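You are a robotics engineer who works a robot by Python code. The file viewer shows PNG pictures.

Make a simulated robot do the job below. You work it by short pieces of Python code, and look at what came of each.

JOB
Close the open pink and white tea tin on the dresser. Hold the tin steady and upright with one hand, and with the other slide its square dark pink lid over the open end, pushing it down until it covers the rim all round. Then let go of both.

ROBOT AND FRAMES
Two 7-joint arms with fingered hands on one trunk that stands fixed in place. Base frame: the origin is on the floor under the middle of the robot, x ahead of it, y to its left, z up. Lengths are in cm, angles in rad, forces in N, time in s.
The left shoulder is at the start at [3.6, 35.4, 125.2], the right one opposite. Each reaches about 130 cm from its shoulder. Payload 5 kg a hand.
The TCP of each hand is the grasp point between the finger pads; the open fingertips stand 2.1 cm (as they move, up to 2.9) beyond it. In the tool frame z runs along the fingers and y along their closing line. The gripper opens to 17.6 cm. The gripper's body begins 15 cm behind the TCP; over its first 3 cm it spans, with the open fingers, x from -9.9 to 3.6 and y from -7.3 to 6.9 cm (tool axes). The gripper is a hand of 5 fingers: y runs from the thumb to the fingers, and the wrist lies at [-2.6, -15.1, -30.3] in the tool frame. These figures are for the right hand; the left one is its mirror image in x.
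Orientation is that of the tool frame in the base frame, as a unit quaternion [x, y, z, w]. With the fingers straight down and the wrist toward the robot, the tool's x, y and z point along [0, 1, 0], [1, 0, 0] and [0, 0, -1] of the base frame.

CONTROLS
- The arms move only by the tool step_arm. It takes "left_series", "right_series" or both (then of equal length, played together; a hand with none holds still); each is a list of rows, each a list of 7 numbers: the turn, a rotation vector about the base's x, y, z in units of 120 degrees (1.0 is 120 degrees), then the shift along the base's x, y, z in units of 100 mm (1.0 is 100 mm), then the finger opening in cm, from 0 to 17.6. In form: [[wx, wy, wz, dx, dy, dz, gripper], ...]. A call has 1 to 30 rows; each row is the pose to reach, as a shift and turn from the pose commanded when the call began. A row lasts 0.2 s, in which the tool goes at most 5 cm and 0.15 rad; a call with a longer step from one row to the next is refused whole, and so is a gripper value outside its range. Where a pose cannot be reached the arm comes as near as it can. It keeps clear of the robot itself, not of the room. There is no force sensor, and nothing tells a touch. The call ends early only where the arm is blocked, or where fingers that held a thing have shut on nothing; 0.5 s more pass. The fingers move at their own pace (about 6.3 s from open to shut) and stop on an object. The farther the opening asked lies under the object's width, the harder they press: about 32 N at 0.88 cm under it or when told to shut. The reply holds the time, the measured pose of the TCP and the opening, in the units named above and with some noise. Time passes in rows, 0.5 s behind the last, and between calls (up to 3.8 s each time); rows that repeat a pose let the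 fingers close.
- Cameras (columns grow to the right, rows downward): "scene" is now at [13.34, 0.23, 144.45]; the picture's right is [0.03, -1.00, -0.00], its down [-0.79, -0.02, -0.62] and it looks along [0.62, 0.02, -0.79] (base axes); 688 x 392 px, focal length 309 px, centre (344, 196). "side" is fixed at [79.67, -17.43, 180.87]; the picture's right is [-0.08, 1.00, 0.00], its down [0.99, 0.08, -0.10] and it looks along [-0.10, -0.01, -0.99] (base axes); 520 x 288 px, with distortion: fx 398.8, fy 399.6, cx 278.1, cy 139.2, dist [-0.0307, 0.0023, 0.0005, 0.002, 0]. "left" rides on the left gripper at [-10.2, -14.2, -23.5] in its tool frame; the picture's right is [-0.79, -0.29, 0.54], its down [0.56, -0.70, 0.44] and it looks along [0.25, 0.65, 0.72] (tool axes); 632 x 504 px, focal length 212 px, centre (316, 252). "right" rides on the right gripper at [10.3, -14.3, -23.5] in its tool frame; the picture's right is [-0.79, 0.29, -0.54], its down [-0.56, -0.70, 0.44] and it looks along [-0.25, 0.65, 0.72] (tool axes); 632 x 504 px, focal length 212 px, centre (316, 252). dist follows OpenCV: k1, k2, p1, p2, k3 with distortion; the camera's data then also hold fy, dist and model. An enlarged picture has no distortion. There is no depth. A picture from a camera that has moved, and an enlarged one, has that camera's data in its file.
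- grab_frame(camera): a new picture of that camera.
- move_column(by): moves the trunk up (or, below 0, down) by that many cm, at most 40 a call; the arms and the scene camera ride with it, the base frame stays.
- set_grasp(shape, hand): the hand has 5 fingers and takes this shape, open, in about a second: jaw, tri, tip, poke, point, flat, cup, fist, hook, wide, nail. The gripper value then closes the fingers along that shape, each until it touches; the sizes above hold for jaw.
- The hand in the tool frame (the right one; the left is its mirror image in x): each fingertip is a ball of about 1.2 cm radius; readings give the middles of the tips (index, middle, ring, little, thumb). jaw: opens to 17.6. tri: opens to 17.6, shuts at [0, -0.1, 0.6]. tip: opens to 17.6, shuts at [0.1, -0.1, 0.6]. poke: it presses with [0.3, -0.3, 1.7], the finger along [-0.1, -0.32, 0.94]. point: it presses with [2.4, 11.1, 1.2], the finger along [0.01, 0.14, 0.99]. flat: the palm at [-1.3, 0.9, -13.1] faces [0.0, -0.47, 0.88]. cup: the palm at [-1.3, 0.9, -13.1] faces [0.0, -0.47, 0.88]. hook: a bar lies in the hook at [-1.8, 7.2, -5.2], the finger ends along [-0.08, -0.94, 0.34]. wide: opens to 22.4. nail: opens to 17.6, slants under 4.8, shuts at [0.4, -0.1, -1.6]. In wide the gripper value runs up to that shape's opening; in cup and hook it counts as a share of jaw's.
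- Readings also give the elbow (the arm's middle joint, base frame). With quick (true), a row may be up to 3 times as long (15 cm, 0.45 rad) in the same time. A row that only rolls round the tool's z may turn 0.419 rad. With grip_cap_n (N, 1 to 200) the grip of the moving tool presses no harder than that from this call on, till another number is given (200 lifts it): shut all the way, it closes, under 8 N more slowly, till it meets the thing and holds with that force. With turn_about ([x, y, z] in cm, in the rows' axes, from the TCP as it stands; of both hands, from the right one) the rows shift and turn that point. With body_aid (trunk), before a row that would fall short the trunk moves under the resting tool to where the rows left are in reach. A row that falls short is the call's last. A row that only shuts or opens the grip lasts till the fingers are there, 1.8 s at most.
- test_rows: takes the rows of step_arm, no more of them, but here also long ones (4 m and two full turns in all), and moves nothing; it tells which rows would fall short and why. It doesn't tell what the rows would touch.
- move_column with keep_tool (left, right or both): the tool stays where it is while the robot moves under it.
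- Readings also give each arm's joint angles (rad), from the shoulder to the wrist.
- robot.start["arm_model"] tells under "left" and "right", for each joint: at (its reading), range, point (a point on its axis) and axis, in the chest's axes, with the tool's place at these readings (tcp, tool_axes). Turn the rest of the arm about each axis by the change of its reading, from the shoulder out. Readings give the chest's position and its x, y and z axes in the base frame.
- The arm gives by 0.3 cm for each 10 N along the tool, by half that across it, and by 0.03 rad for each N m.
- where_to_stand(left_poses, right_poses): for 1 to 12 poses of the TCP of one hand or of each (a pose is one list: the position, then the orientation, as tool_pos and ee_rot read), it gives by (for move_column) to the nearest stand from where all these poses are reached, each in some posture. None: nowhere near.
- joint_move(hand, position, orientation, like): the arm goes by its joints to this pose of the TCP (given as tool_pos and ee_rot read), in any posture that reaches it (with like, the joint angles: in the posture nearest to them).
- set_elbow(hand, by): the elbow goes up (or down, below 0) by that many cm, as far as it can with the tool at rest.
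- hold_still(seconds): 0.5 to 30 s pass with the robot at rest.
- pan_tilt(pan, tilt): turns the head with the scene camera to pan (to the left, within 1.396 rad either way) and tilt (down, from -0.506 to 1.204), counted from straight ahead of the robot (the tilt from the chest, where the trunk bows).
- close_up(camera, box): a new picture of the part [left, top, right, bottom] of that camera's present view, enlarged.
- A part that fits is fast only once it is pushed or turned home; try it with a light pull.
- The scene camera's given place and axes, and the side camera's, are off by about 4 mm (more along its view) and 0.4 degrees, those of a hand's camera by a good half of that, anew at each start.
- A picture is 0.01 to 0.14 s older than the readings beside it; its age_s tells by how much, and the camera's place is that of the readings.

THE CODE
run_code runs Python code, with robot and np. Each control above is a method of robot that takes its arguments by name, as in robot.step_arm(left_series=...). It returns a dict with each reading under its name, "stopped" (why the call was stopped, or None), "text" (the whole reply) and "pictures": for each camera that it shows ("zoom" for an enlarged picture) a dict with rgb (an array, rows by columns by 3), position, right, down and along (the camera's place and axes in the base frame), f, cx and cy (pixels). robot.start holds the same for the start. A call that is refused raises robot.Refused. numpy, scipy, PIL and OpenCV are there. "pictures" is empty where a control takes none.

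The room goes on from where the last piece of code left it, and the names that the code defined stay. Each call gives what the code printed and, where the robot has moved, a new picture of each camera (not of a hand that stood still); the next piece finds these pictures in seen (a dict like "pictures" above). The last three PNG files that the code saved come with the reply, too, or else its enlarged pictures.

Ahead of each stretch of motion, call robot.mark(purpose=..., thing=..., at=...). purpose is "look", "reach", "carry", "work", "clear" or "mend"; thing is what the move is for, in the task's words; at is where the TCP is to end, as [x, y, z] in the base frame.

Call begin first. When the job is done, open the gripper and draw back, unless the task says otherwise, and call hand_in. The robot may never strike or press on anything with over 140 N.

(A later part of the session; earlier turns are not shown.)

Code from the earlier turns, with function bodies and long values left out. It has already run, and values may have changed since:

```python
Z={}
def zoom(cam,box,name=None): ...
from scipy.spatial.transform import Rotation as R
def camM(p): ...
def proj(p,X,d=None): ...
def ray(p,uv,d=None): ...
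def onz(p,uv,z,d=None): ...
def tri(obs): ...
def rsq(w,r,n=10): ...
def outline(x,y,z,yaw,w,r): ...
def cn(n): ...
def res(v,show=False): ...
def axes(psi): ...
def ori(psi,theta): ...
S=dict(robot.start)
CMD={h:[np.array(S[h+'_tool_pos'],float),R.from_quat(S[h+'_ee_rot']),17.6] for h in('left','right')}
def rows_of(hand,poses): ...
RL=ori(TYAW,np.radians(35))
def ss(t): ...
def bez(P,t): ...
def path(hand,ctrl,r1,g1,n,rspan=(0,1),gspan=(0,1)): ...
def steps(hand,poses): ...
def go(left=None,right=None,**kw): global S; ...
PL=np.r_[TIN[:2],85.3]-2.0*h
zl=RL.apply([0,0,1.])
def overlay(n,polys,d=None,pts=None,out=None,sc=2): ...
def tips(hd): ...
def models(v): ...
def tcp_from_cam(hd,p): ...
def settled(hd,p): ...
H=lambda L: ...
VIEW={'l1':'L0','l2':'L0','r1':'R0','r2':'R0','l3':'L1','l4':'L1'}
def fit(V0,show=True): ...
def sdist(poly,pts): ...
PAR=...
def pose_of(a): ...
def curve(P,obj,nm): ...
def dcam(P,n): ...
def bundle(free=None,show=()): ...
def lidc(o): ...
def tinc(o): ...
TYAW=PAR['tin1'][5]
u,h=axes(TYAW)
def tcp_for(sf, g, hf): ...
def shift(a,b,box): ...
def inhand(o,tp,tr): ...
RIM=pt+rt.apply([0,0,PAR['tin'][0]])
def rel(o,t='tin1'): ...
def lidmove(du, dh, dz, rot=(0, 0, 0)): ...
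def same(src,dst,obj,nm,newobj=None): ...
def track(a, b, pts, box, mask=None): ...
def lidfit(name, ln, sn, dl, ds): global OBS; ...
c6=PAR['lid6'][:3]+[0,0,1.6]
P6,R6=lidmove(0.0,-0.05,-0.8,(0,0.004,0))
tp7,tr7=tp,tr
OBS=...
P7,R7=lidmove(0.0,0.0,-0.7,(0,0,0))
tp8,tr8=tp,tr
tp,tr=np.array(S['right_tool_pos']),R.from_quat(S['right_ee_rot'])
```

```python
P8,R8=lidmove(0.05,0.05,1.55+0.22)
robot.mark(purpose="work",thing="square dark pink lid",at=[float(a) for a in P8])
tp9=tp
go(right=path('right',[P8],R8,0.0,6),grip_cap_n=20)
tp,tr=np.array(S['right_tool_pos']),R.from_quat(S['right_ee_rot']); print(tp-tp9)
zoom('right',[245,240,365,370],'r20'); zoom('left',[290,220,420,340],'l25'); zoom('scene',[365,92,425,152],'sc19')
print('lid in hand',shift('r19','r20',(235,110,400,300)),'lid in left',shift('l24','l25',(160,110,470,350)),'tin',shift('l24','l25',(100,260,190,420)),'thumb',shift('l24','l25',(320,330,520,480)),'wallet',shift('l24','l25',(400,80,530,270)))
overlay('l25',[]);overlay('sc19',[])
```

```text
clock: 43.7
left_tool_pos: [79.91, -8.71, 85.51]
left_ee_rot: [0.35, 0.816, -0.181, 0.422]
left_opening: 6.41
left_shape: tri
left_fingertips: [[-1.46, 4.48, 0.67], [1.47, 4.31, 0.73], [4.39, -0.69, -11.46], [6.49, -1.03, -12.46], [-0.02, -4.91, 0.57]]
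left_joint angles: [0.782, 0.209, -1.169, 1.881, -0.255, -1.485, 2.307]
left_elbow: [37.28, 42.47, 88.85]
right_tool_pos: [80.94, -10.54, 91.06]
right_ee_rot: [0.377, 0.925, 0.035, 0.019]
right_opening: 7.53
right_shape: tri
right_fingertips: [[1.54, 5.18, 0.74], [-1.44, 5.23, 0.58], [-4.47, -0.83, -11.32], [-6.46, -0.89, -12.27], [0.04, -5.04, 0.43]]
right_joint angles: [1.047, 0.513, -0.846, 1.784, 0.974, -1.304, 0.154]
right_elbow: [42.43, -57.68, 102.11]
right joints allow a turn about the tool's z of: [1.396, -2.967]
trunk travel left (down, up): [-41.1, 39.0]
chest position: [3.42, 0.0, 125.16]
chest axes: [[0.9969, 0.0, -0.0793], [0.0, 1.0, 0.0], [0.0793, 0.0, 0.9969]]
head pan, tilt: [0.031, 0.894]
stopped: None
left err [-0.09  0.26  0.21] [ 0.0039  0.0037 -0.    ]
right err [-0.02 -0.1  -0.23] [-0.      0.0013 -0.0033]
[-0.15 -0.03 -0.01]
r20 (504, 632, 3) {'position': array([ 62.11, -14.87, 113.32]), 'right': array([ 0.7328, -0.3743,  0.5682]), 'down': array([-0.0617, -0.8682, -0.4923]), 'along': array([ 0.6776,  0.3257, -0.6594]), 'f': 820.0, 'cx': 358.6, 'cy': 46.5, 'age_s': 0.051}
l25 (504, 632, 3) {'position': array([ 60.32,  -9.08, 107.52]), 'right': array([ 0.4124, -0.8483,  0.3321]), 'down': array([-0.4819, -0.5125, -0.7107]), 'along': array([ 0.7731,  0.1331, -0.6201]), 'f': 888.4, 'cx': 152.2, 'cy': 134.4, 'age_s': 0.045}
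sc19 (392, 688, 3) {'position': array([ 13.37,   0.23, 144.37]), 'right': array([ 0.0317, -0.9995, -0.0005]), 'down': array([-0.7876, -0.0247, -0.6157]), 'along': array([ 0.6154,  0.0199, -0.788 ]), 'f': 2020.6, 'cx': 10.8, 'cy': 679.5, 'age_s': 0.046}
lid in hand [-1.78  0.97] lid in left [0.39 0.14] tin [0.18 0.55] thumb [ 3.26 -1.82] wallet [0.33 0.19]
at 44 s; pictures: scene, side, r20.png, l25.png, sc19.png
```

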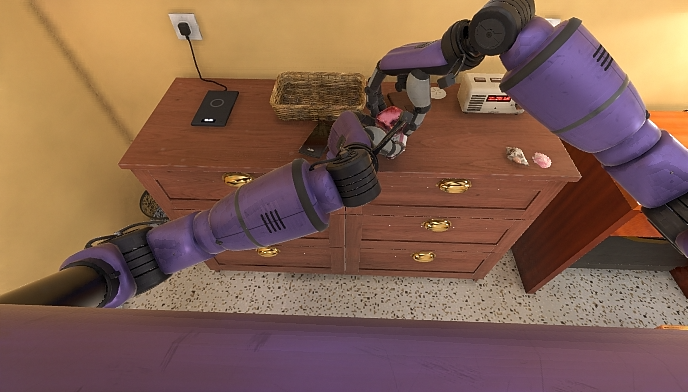

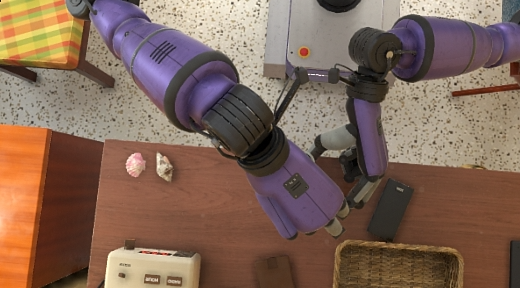

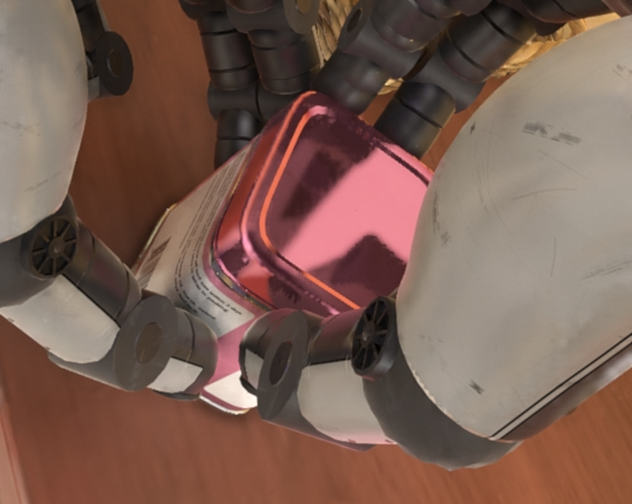

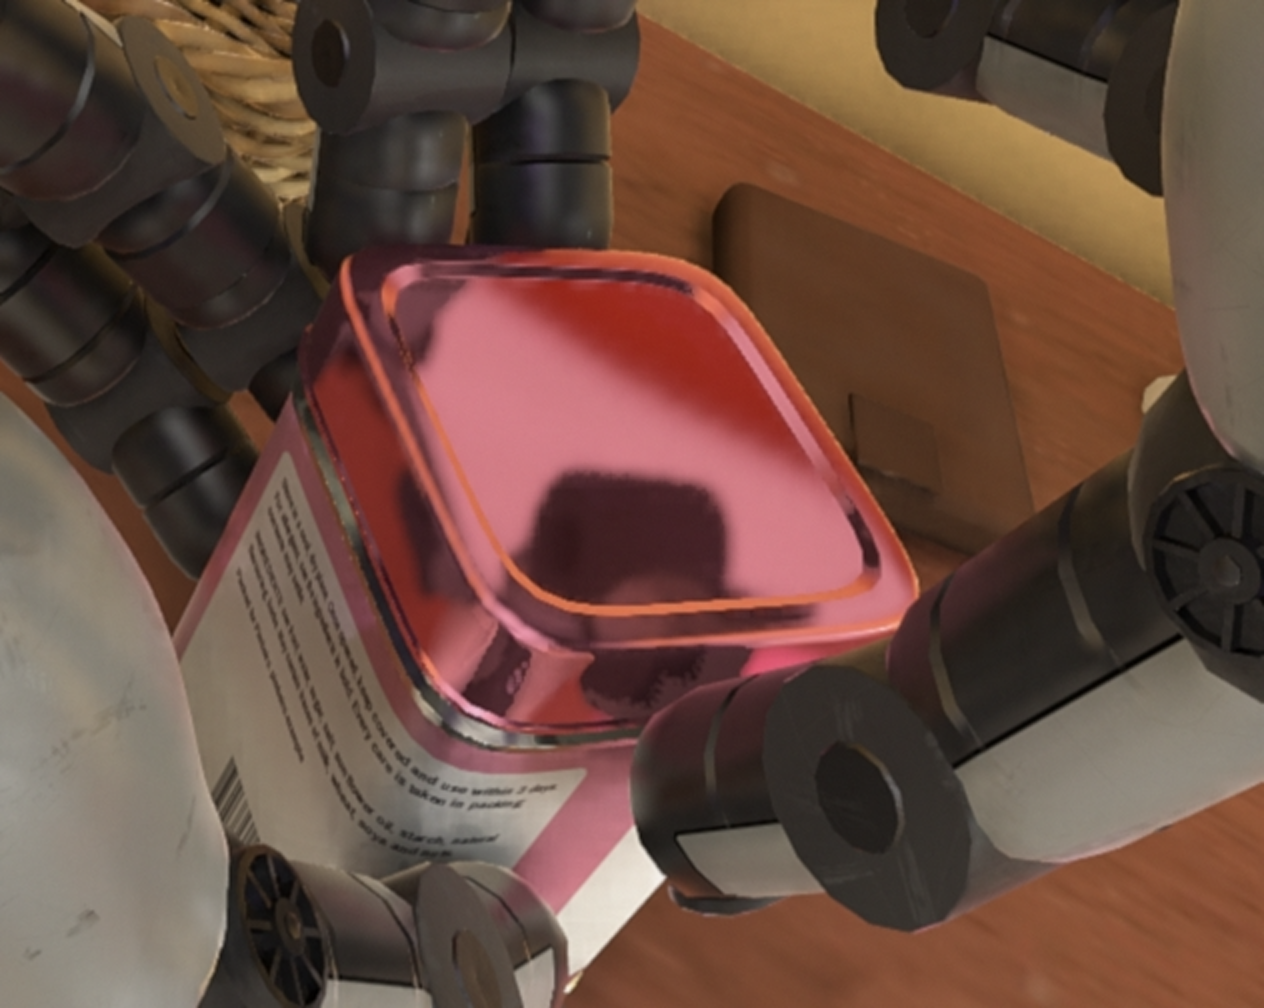

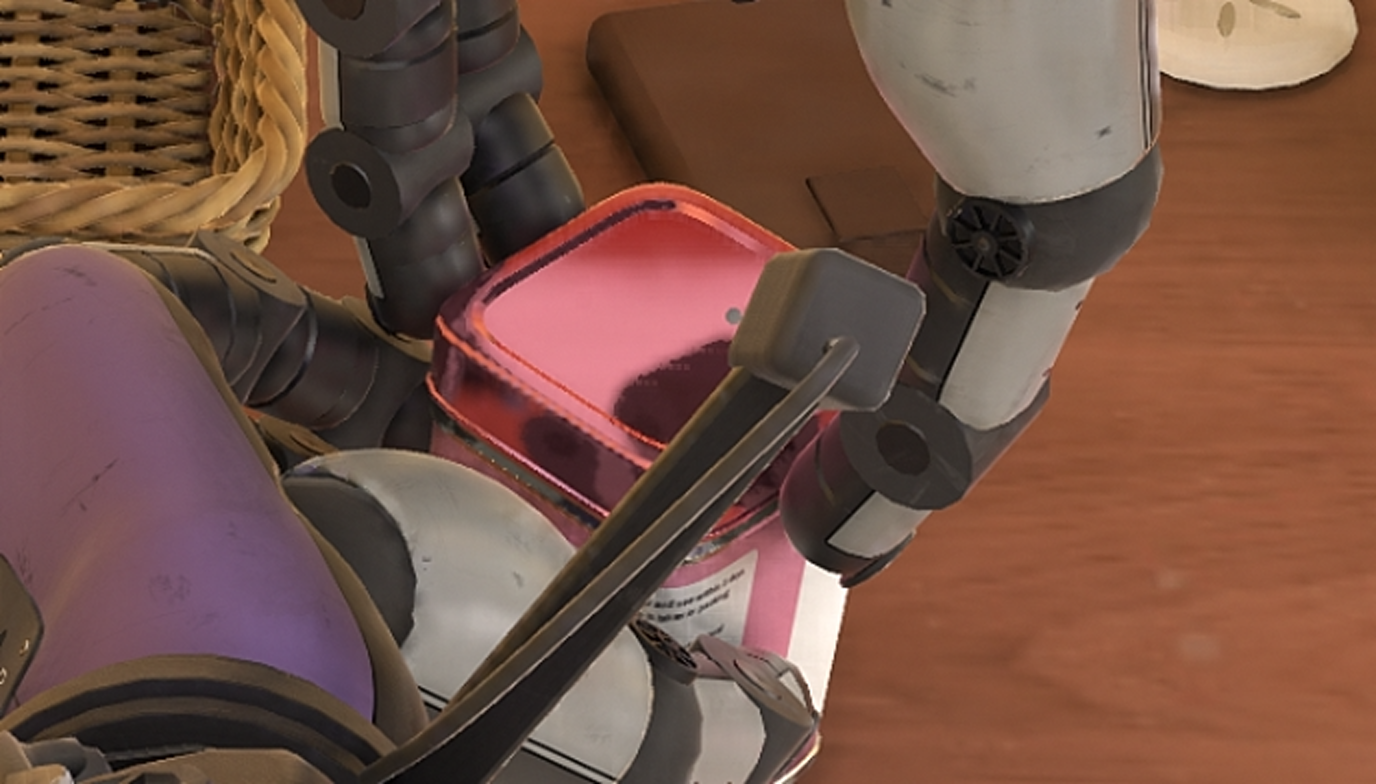

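```python
PE=np.array([72.,-30,106]); RE=ori(0.4,np.pi/2)
robot.mark(purpose="clear",thing="square dark pink lid",at=[float(a) for a in PE])
p0,r0_,_=CMD['right']
first=[(p0-[0,0,0.15],r0_,9.0)]*4
CMD_save=list(CMD['right']); CMD['right']=list(first[-1])
rest=path('right',[p0+[0,0,5],p0+[0,0,11],PE+[3,7,0],PE],RE,12.0,18,rspan=(.35,1),gspan=(.05,.5))
print(steps('right',rest)); CMD['right']=CMD_save
t=robot.test_rows(right_series=rows_of('right',first+rest))['text'];print(t)
# open first (a grip-only row lasts till the fingers are there), then draw back
if t.startswith('every row'):
    go(right=[(p0,r0_,9.2)]+[(a+[0,0,.15],b,max(c,9.2)) for a,b,c in rest])
    zoom('left',[290,220,420,340],'l26'); zoom('side',[283,166,338,219],'si8')
    q=proj(S['pictures']['right'],RIM-[0,0,4])[0] if 'right' in S['pictures'] else proj(robot.grab_frame(camera='right')['pictures']['right'],RIM-[0,0,4])[0]
    zoom('right',[int(q[0]-50),int(q[1]-45),int(q[0]+50),int(q[1]+45)],'r21')
    print('lid in left',shift('l25','l26',(160,110,470,350)),'tin',shift('l25','l26',(100,260,190,420)))
    overlay('l26',[]);overlay('r21',[]);overlay('si8',[])
```

```text
(np.float64(2.830328229024931), 0.05200230238699624)
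every row is in reach
right fingertips at the last pose, as now bent (base frame): [[76.2, -26.6, 105.3], [77.4, -29.5, 105.4], [73.0, -34.5, 117.4], [73.7, -36.5, 118.3], [67.4, -32.0, 105.5]]
clock: 48.8
left_tool_pos: [79.88, -8.69, 85.51]
left_ee_rot: [0.349, 0.816, -0.182, 0.422]
left_opening: 6.35
left_shape: tri
left_fingertips: [[-1.46, 4.48, 0.67], [1.47, 4.31, 0.73], [4.39, -0.69, -11.46], [6.49, -1.03, -12.46], [-0.02, -4.91, 0.57]]
left_joint angles: [0.778, 0.211, -1.169, 1.88, -0.255, -1.482, 2.311]
left_elbow: [37.16, 42.35, 88.99]
right_tool_pos: [72.08, -30.13, 106.06]
right_ee_rot: [0.553, 0.833, 0.0, 0.0]
right_opening: 12.03
right_shape: tri
right_fingertips: [[1.41, 7.18, 0.68], [-1.51, 7.13, 0.68], [-4.34, -1.17, -9.68], [-6.27, -1.53, -10.82], [0.1, -7.46, 0.44]]
right_joint angles: [1.134, 0.81, -0.656, 2.08, 1.098, -1.651, 0.543]
right_elbow: [36.71, -70.06, 110.75]
right joints allow a turn about the tool's z of: [2.793, -3.316]
trunk travel left (down, up): [-41.1, 39.0]
chest position: [3.55, -0.01, 125.42]
chest axes: [[0.9969, 0.0, -0.0783], [0.0, 1.0, -0.0001], [0.0783, 0.0001, 0.9969]]
head pan, tilt: [0.031, 0.894]
stopped: None
left err [-0.12  0.28  0.21] [0.0014 0.0048 0.0008]
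right err [ 0.08 -0.13 -0.09] [ 0.      0.     -0.0013]
l26 (504, 632, 3) {'position': array([ 60.21,  -8.95, 107.44]), 'right': array([ 0.4086, -0.8486,  0.3361]), 'down': array([-0.4823, -0.5134, -0.7098]), 'along': array([ 0.7749,  0.1279, -0.619 ]), 'f': 888.4, 'cx': 152.2, 'cy': 134.4, 'age_s': 0.049}
si8 (289, 520, 3) {'position': array([ 79.67, -17.43, 180.87]), 'right': array([-0.0818,  0.9967,  0.    ]), 'down': array([ 0.9912,  0.0813, -0.1048]), 'along': array([-0.1045, -0.0086, -0.9945]), 'f': 2173.6, 'cx': 83.4, 'cy': -145.7, 'age_s': 0.032}
r21 (504, 632, 3) {'position': array([ 54.88, -26.39, 129.6 ]), 'right': array([ 0.5711, -0.6196,  0.5384]), 'down': array([-0.4324, -0.7847, -0.4443]), 'along': array([ 0.6977,  0.0209, -0.716 ]), 'f': 1184.5, 'cx': 741.6, 'cy': 375.2, 'age_s': 0.055}
lid in left [-0.23 -0.58] tin [-0.41  0.23]
at 49 s; pictures: scene, right, side, l26.png, r21.png, si8.png
```

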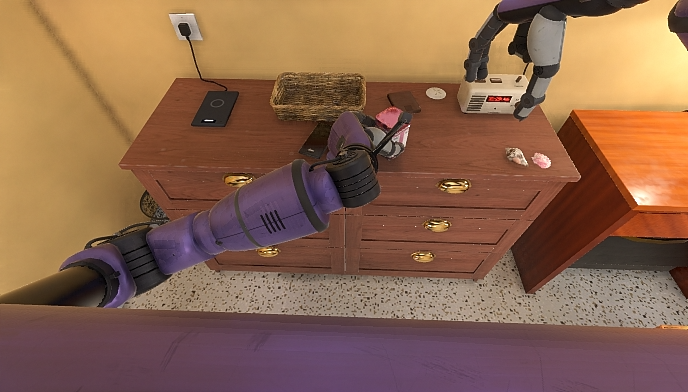

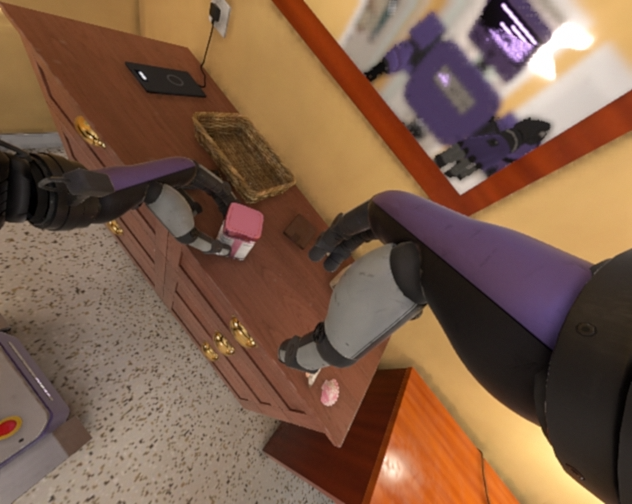

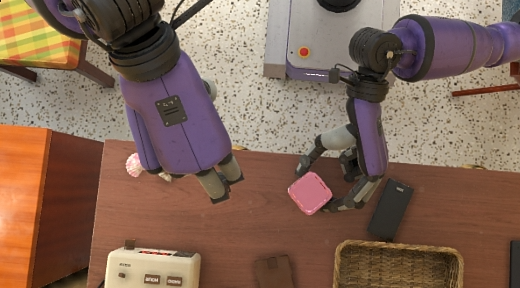

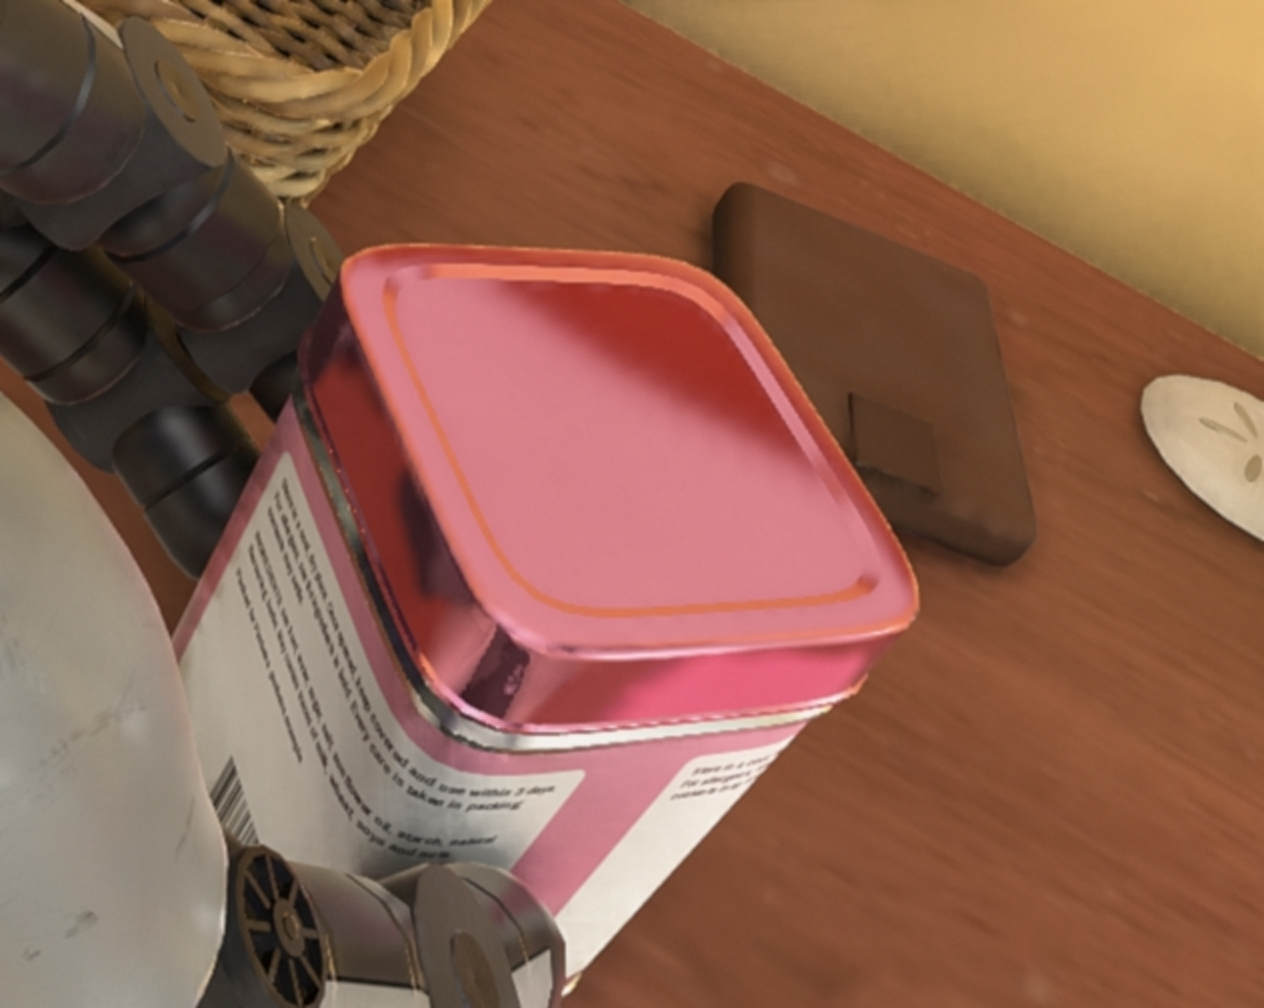

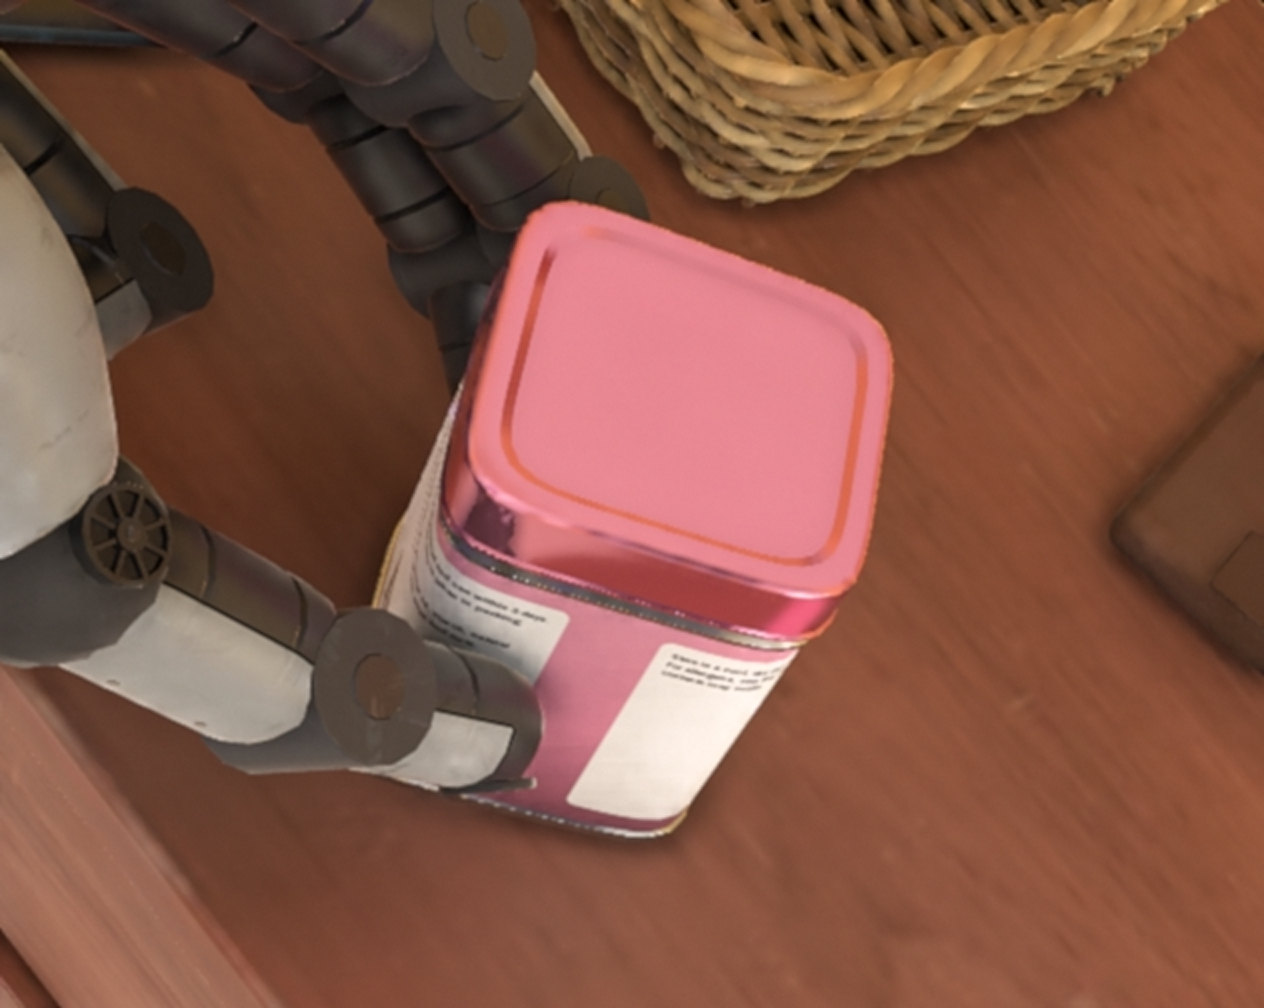

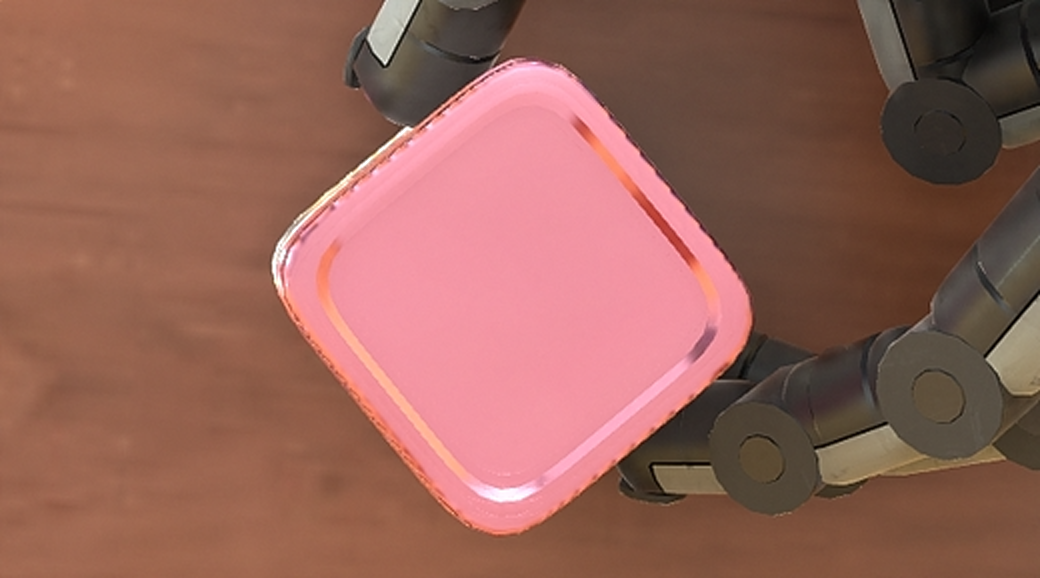

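```python
PLE=PL-16*zl+np.array([-1,5,7.])
robot.mark(purpose="clear",thing="tea tin",at=[float(a) for a in PLE])
pl=[(PL,RL,11.0)]+[(a,b,12.0) for a,b,c in path('left',[PL-13*zl,PLE],RL,12.0,14)]
t=robot.test_rows(left_series=rows_of('left',pl))['text'];print(PLE,t)
if t.startswith('every row'):
    go(left=pl)
    zoom('scene',[365,102,420,162],'sc20'); zoom('side',[283,166,338,219],'si9')
    q=proj(robot.grab_frame(camera='left')['pictures']['left'],RIM-[0,0,4])[0]
    zoom('left',[int(q[0]-50),int(q[1]-45),int(q[0]+50),int(q[1]+45)],'l27')
    overlay('sc20',[]);overlay('l27',[]);overlay('si9',[])
```

```text
[ 69.9690138    5.52597056 101.47722298] every row is in reach
left fingertips at the last pose, as now bent (base frame): [[74.0, 7.7, 102.5], [72.7, 8.8, 100.1], [61.1, 13.8, 104.7], [59.5, 15.0, 103.5], [66.5, 2.0, 101.4]]
clock: 53.3
left_tool_pos: [69.88, 5.71, 101.77]
left_ee_rot: [0.35, 0.816, -0.183, 0.422]
left_opening: 12.12
left_shape: tri
left_fingertips: [[-1.55, 7.2, 0.76], [1.55, 7.12, 0.69], [4.36, -1.25, -9.59], [6.31, -1.44, -10.85], [-0.04, -7.42, 0.53]]
left_joint angles: [0.824, 0.428, -0.991, 2.395, -0.04, -1.805, 2.175]
left_elbow: [37.42, 53.38, 92.94]
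right_tool_pos: [72.06, -30.15, 106.04]
right_ee_rot: [0.553, 0.833, 0.0, 0.001]
right_opening: 12.03
right_shape: tri
right_fingertips: [[1.41, 7.18, 0.68], [-1.51, 7.13, 0.68], [-4.34, -1.17, -9.68], [-6.27, -1.53, -10.82], [0.1, -7.46, 0.44]]
right_joint angles: [1.145, 0.817, -0.67, 2.079, 1.103, -1.644, 0.546]
right_elbow: [36.68, -70.1, 110.93]
left joints allow a turn about the tool's z of: [6.283, -0.349]
trunk travel left (down, up): [-41.1, 39.0]
chest position: [3.53, -0.02, 125.39]
chest axes: [[0.9969, 0.0, -0.0783], [0.0, 1.0, 0.0], [0.0783, 0.0, 0.9969]]
head pan, tilt: [0.031, 0.894]
stopped: None
left err [-0.09  0.18  0.29] [ 0.0006  0.0051 -0.0017]
right err [ 0.06 -0.15 -0.11] [-0.0011 -0.0017 -0.0013]
sc20 (392, 688, 3) {'position': array([ 13.3 ,   0.23, 144.52]), 'right': array([ 0.0317, -0.9995, -0.0005]), 'down': array([-0.7874, -0.0247, -0.616 ]), 'along': array([ 0.6156,  0.0199, -0.7878]), 'f': 2020.6, 'cx': 27.1, 'cy': 614.1, 'age_s': 0.035}
si9 (289, 520, 3) {'position': array([ 79.67, -17.43, 180.87]), 'right': array([-0.0818,  0.9967,  0.    ]), 'down': array([ 0.9912,  0.0813, -0.1048]), 'along': array([-0.1045, -0.0086, -0.9945]), 'f': 2173.6, 'cx': 83.4, 'cy': -145.7, 'age_s': 0.051}
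l27 (504, 632, 3) {'position': array([ 50.27,   5.66, 123.7 ]), 'right': array([ 0.4104, -0.8482,  0.3347]), 'down': array([-0.4826, -0.5136, -0.7095]), 'along': array([ 0.7737,  0.1297, -0.6201]), 'f': 1184.5, 'cx': -64.8, 'cy': -257.6, 'age_s': 0.035}
at 53 s; pictures: scene, left, side, sc20.png, l27.png, si9.png
```

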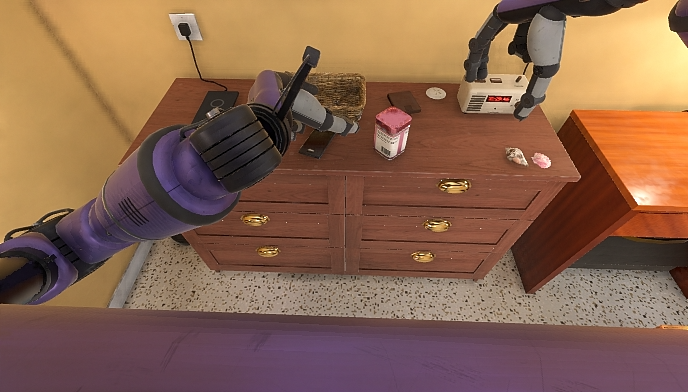

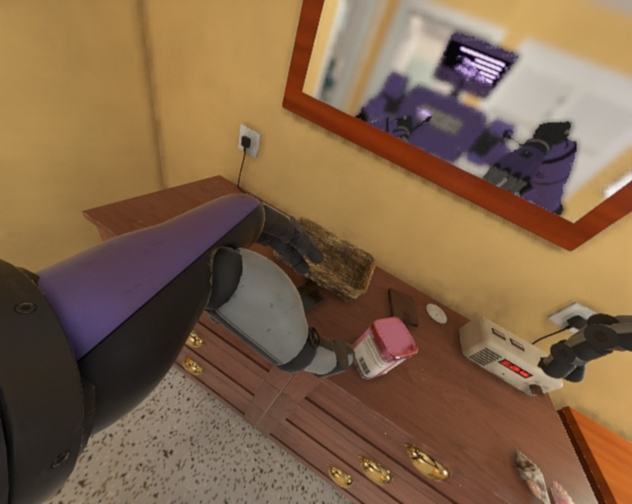

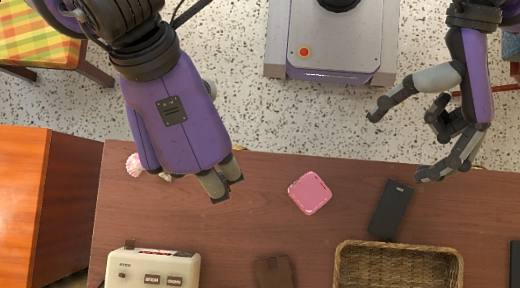

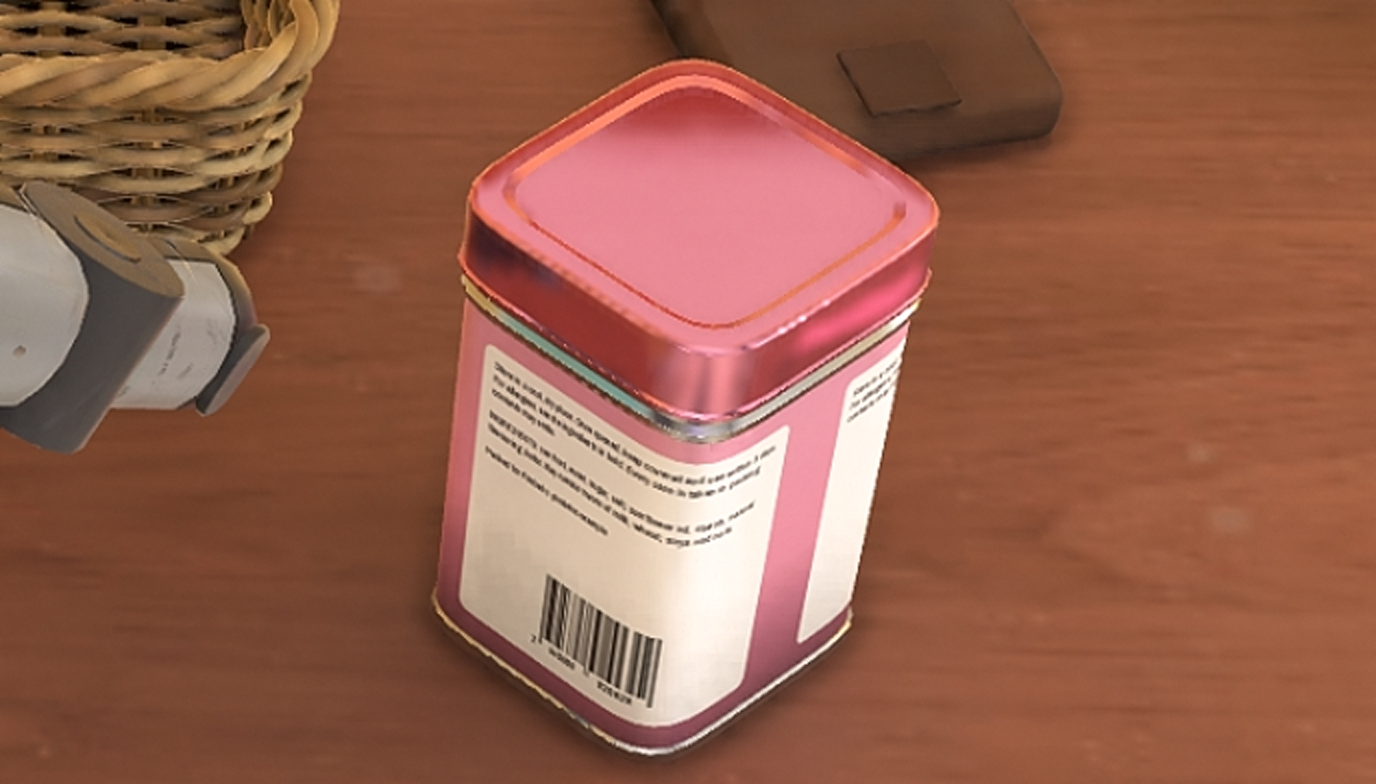

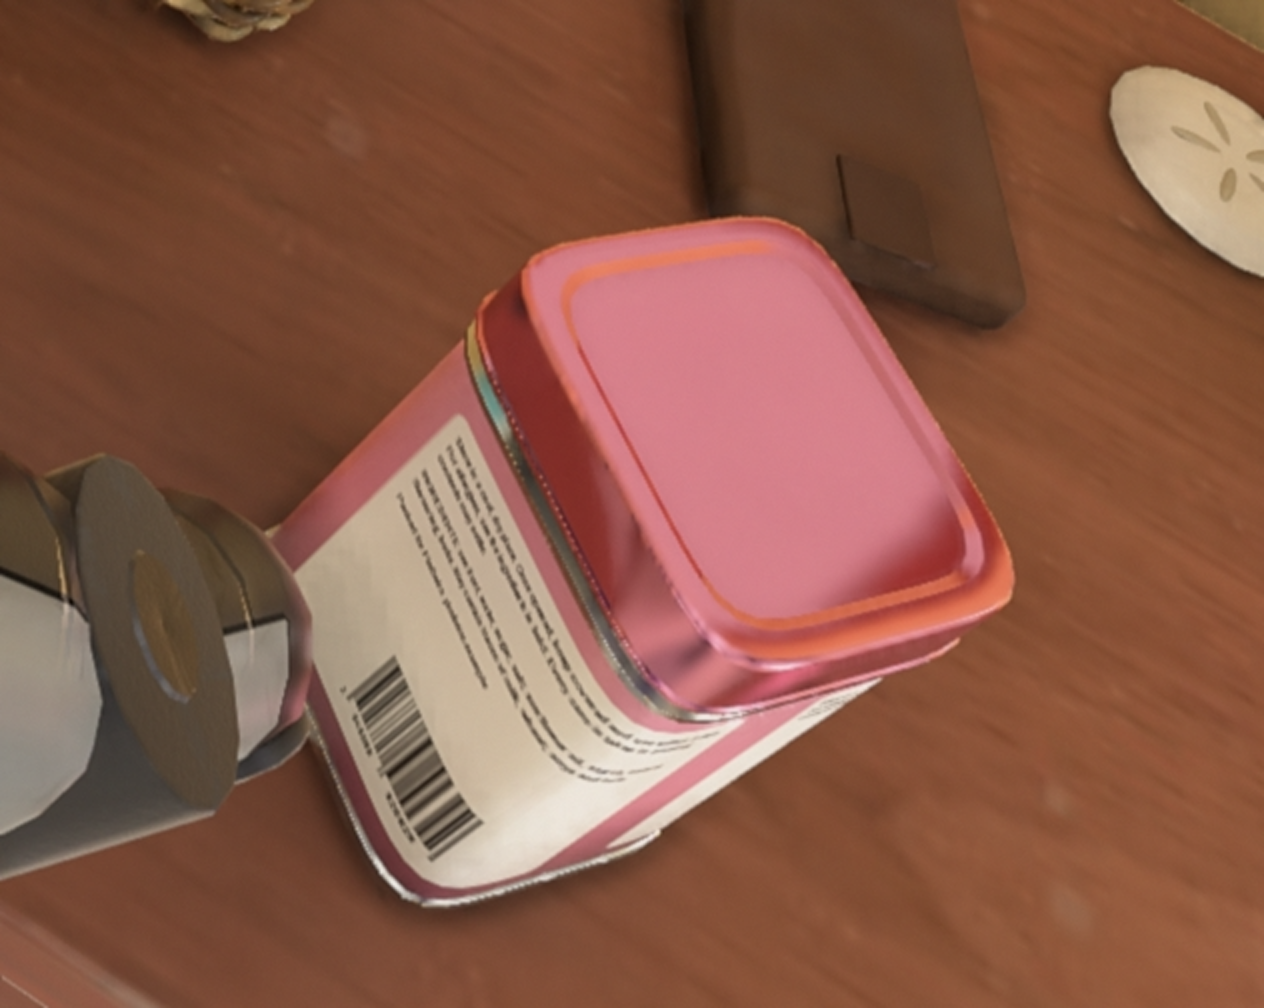

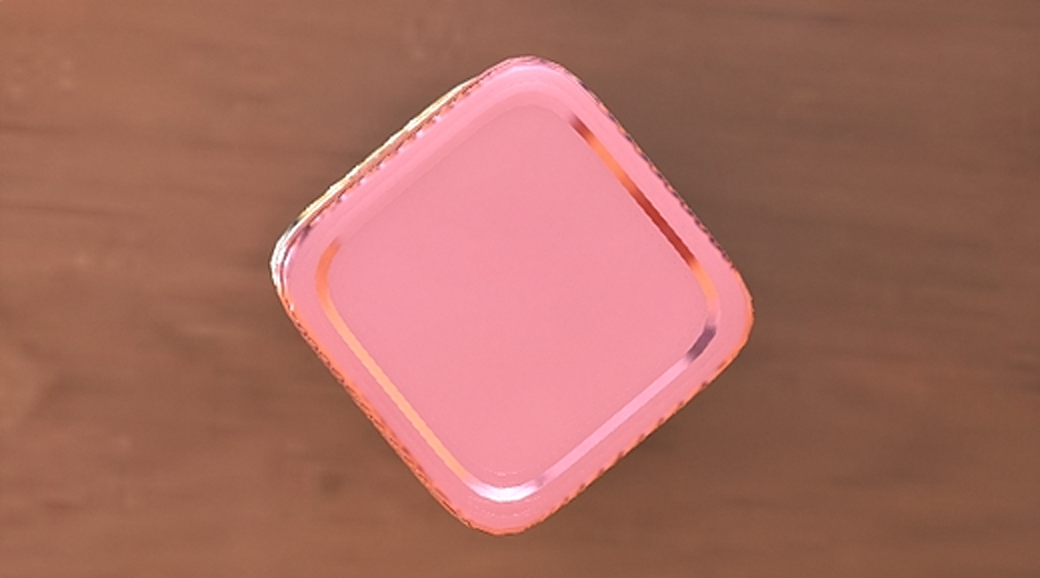

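Request:
hand_in()

```text
Handed in.
```

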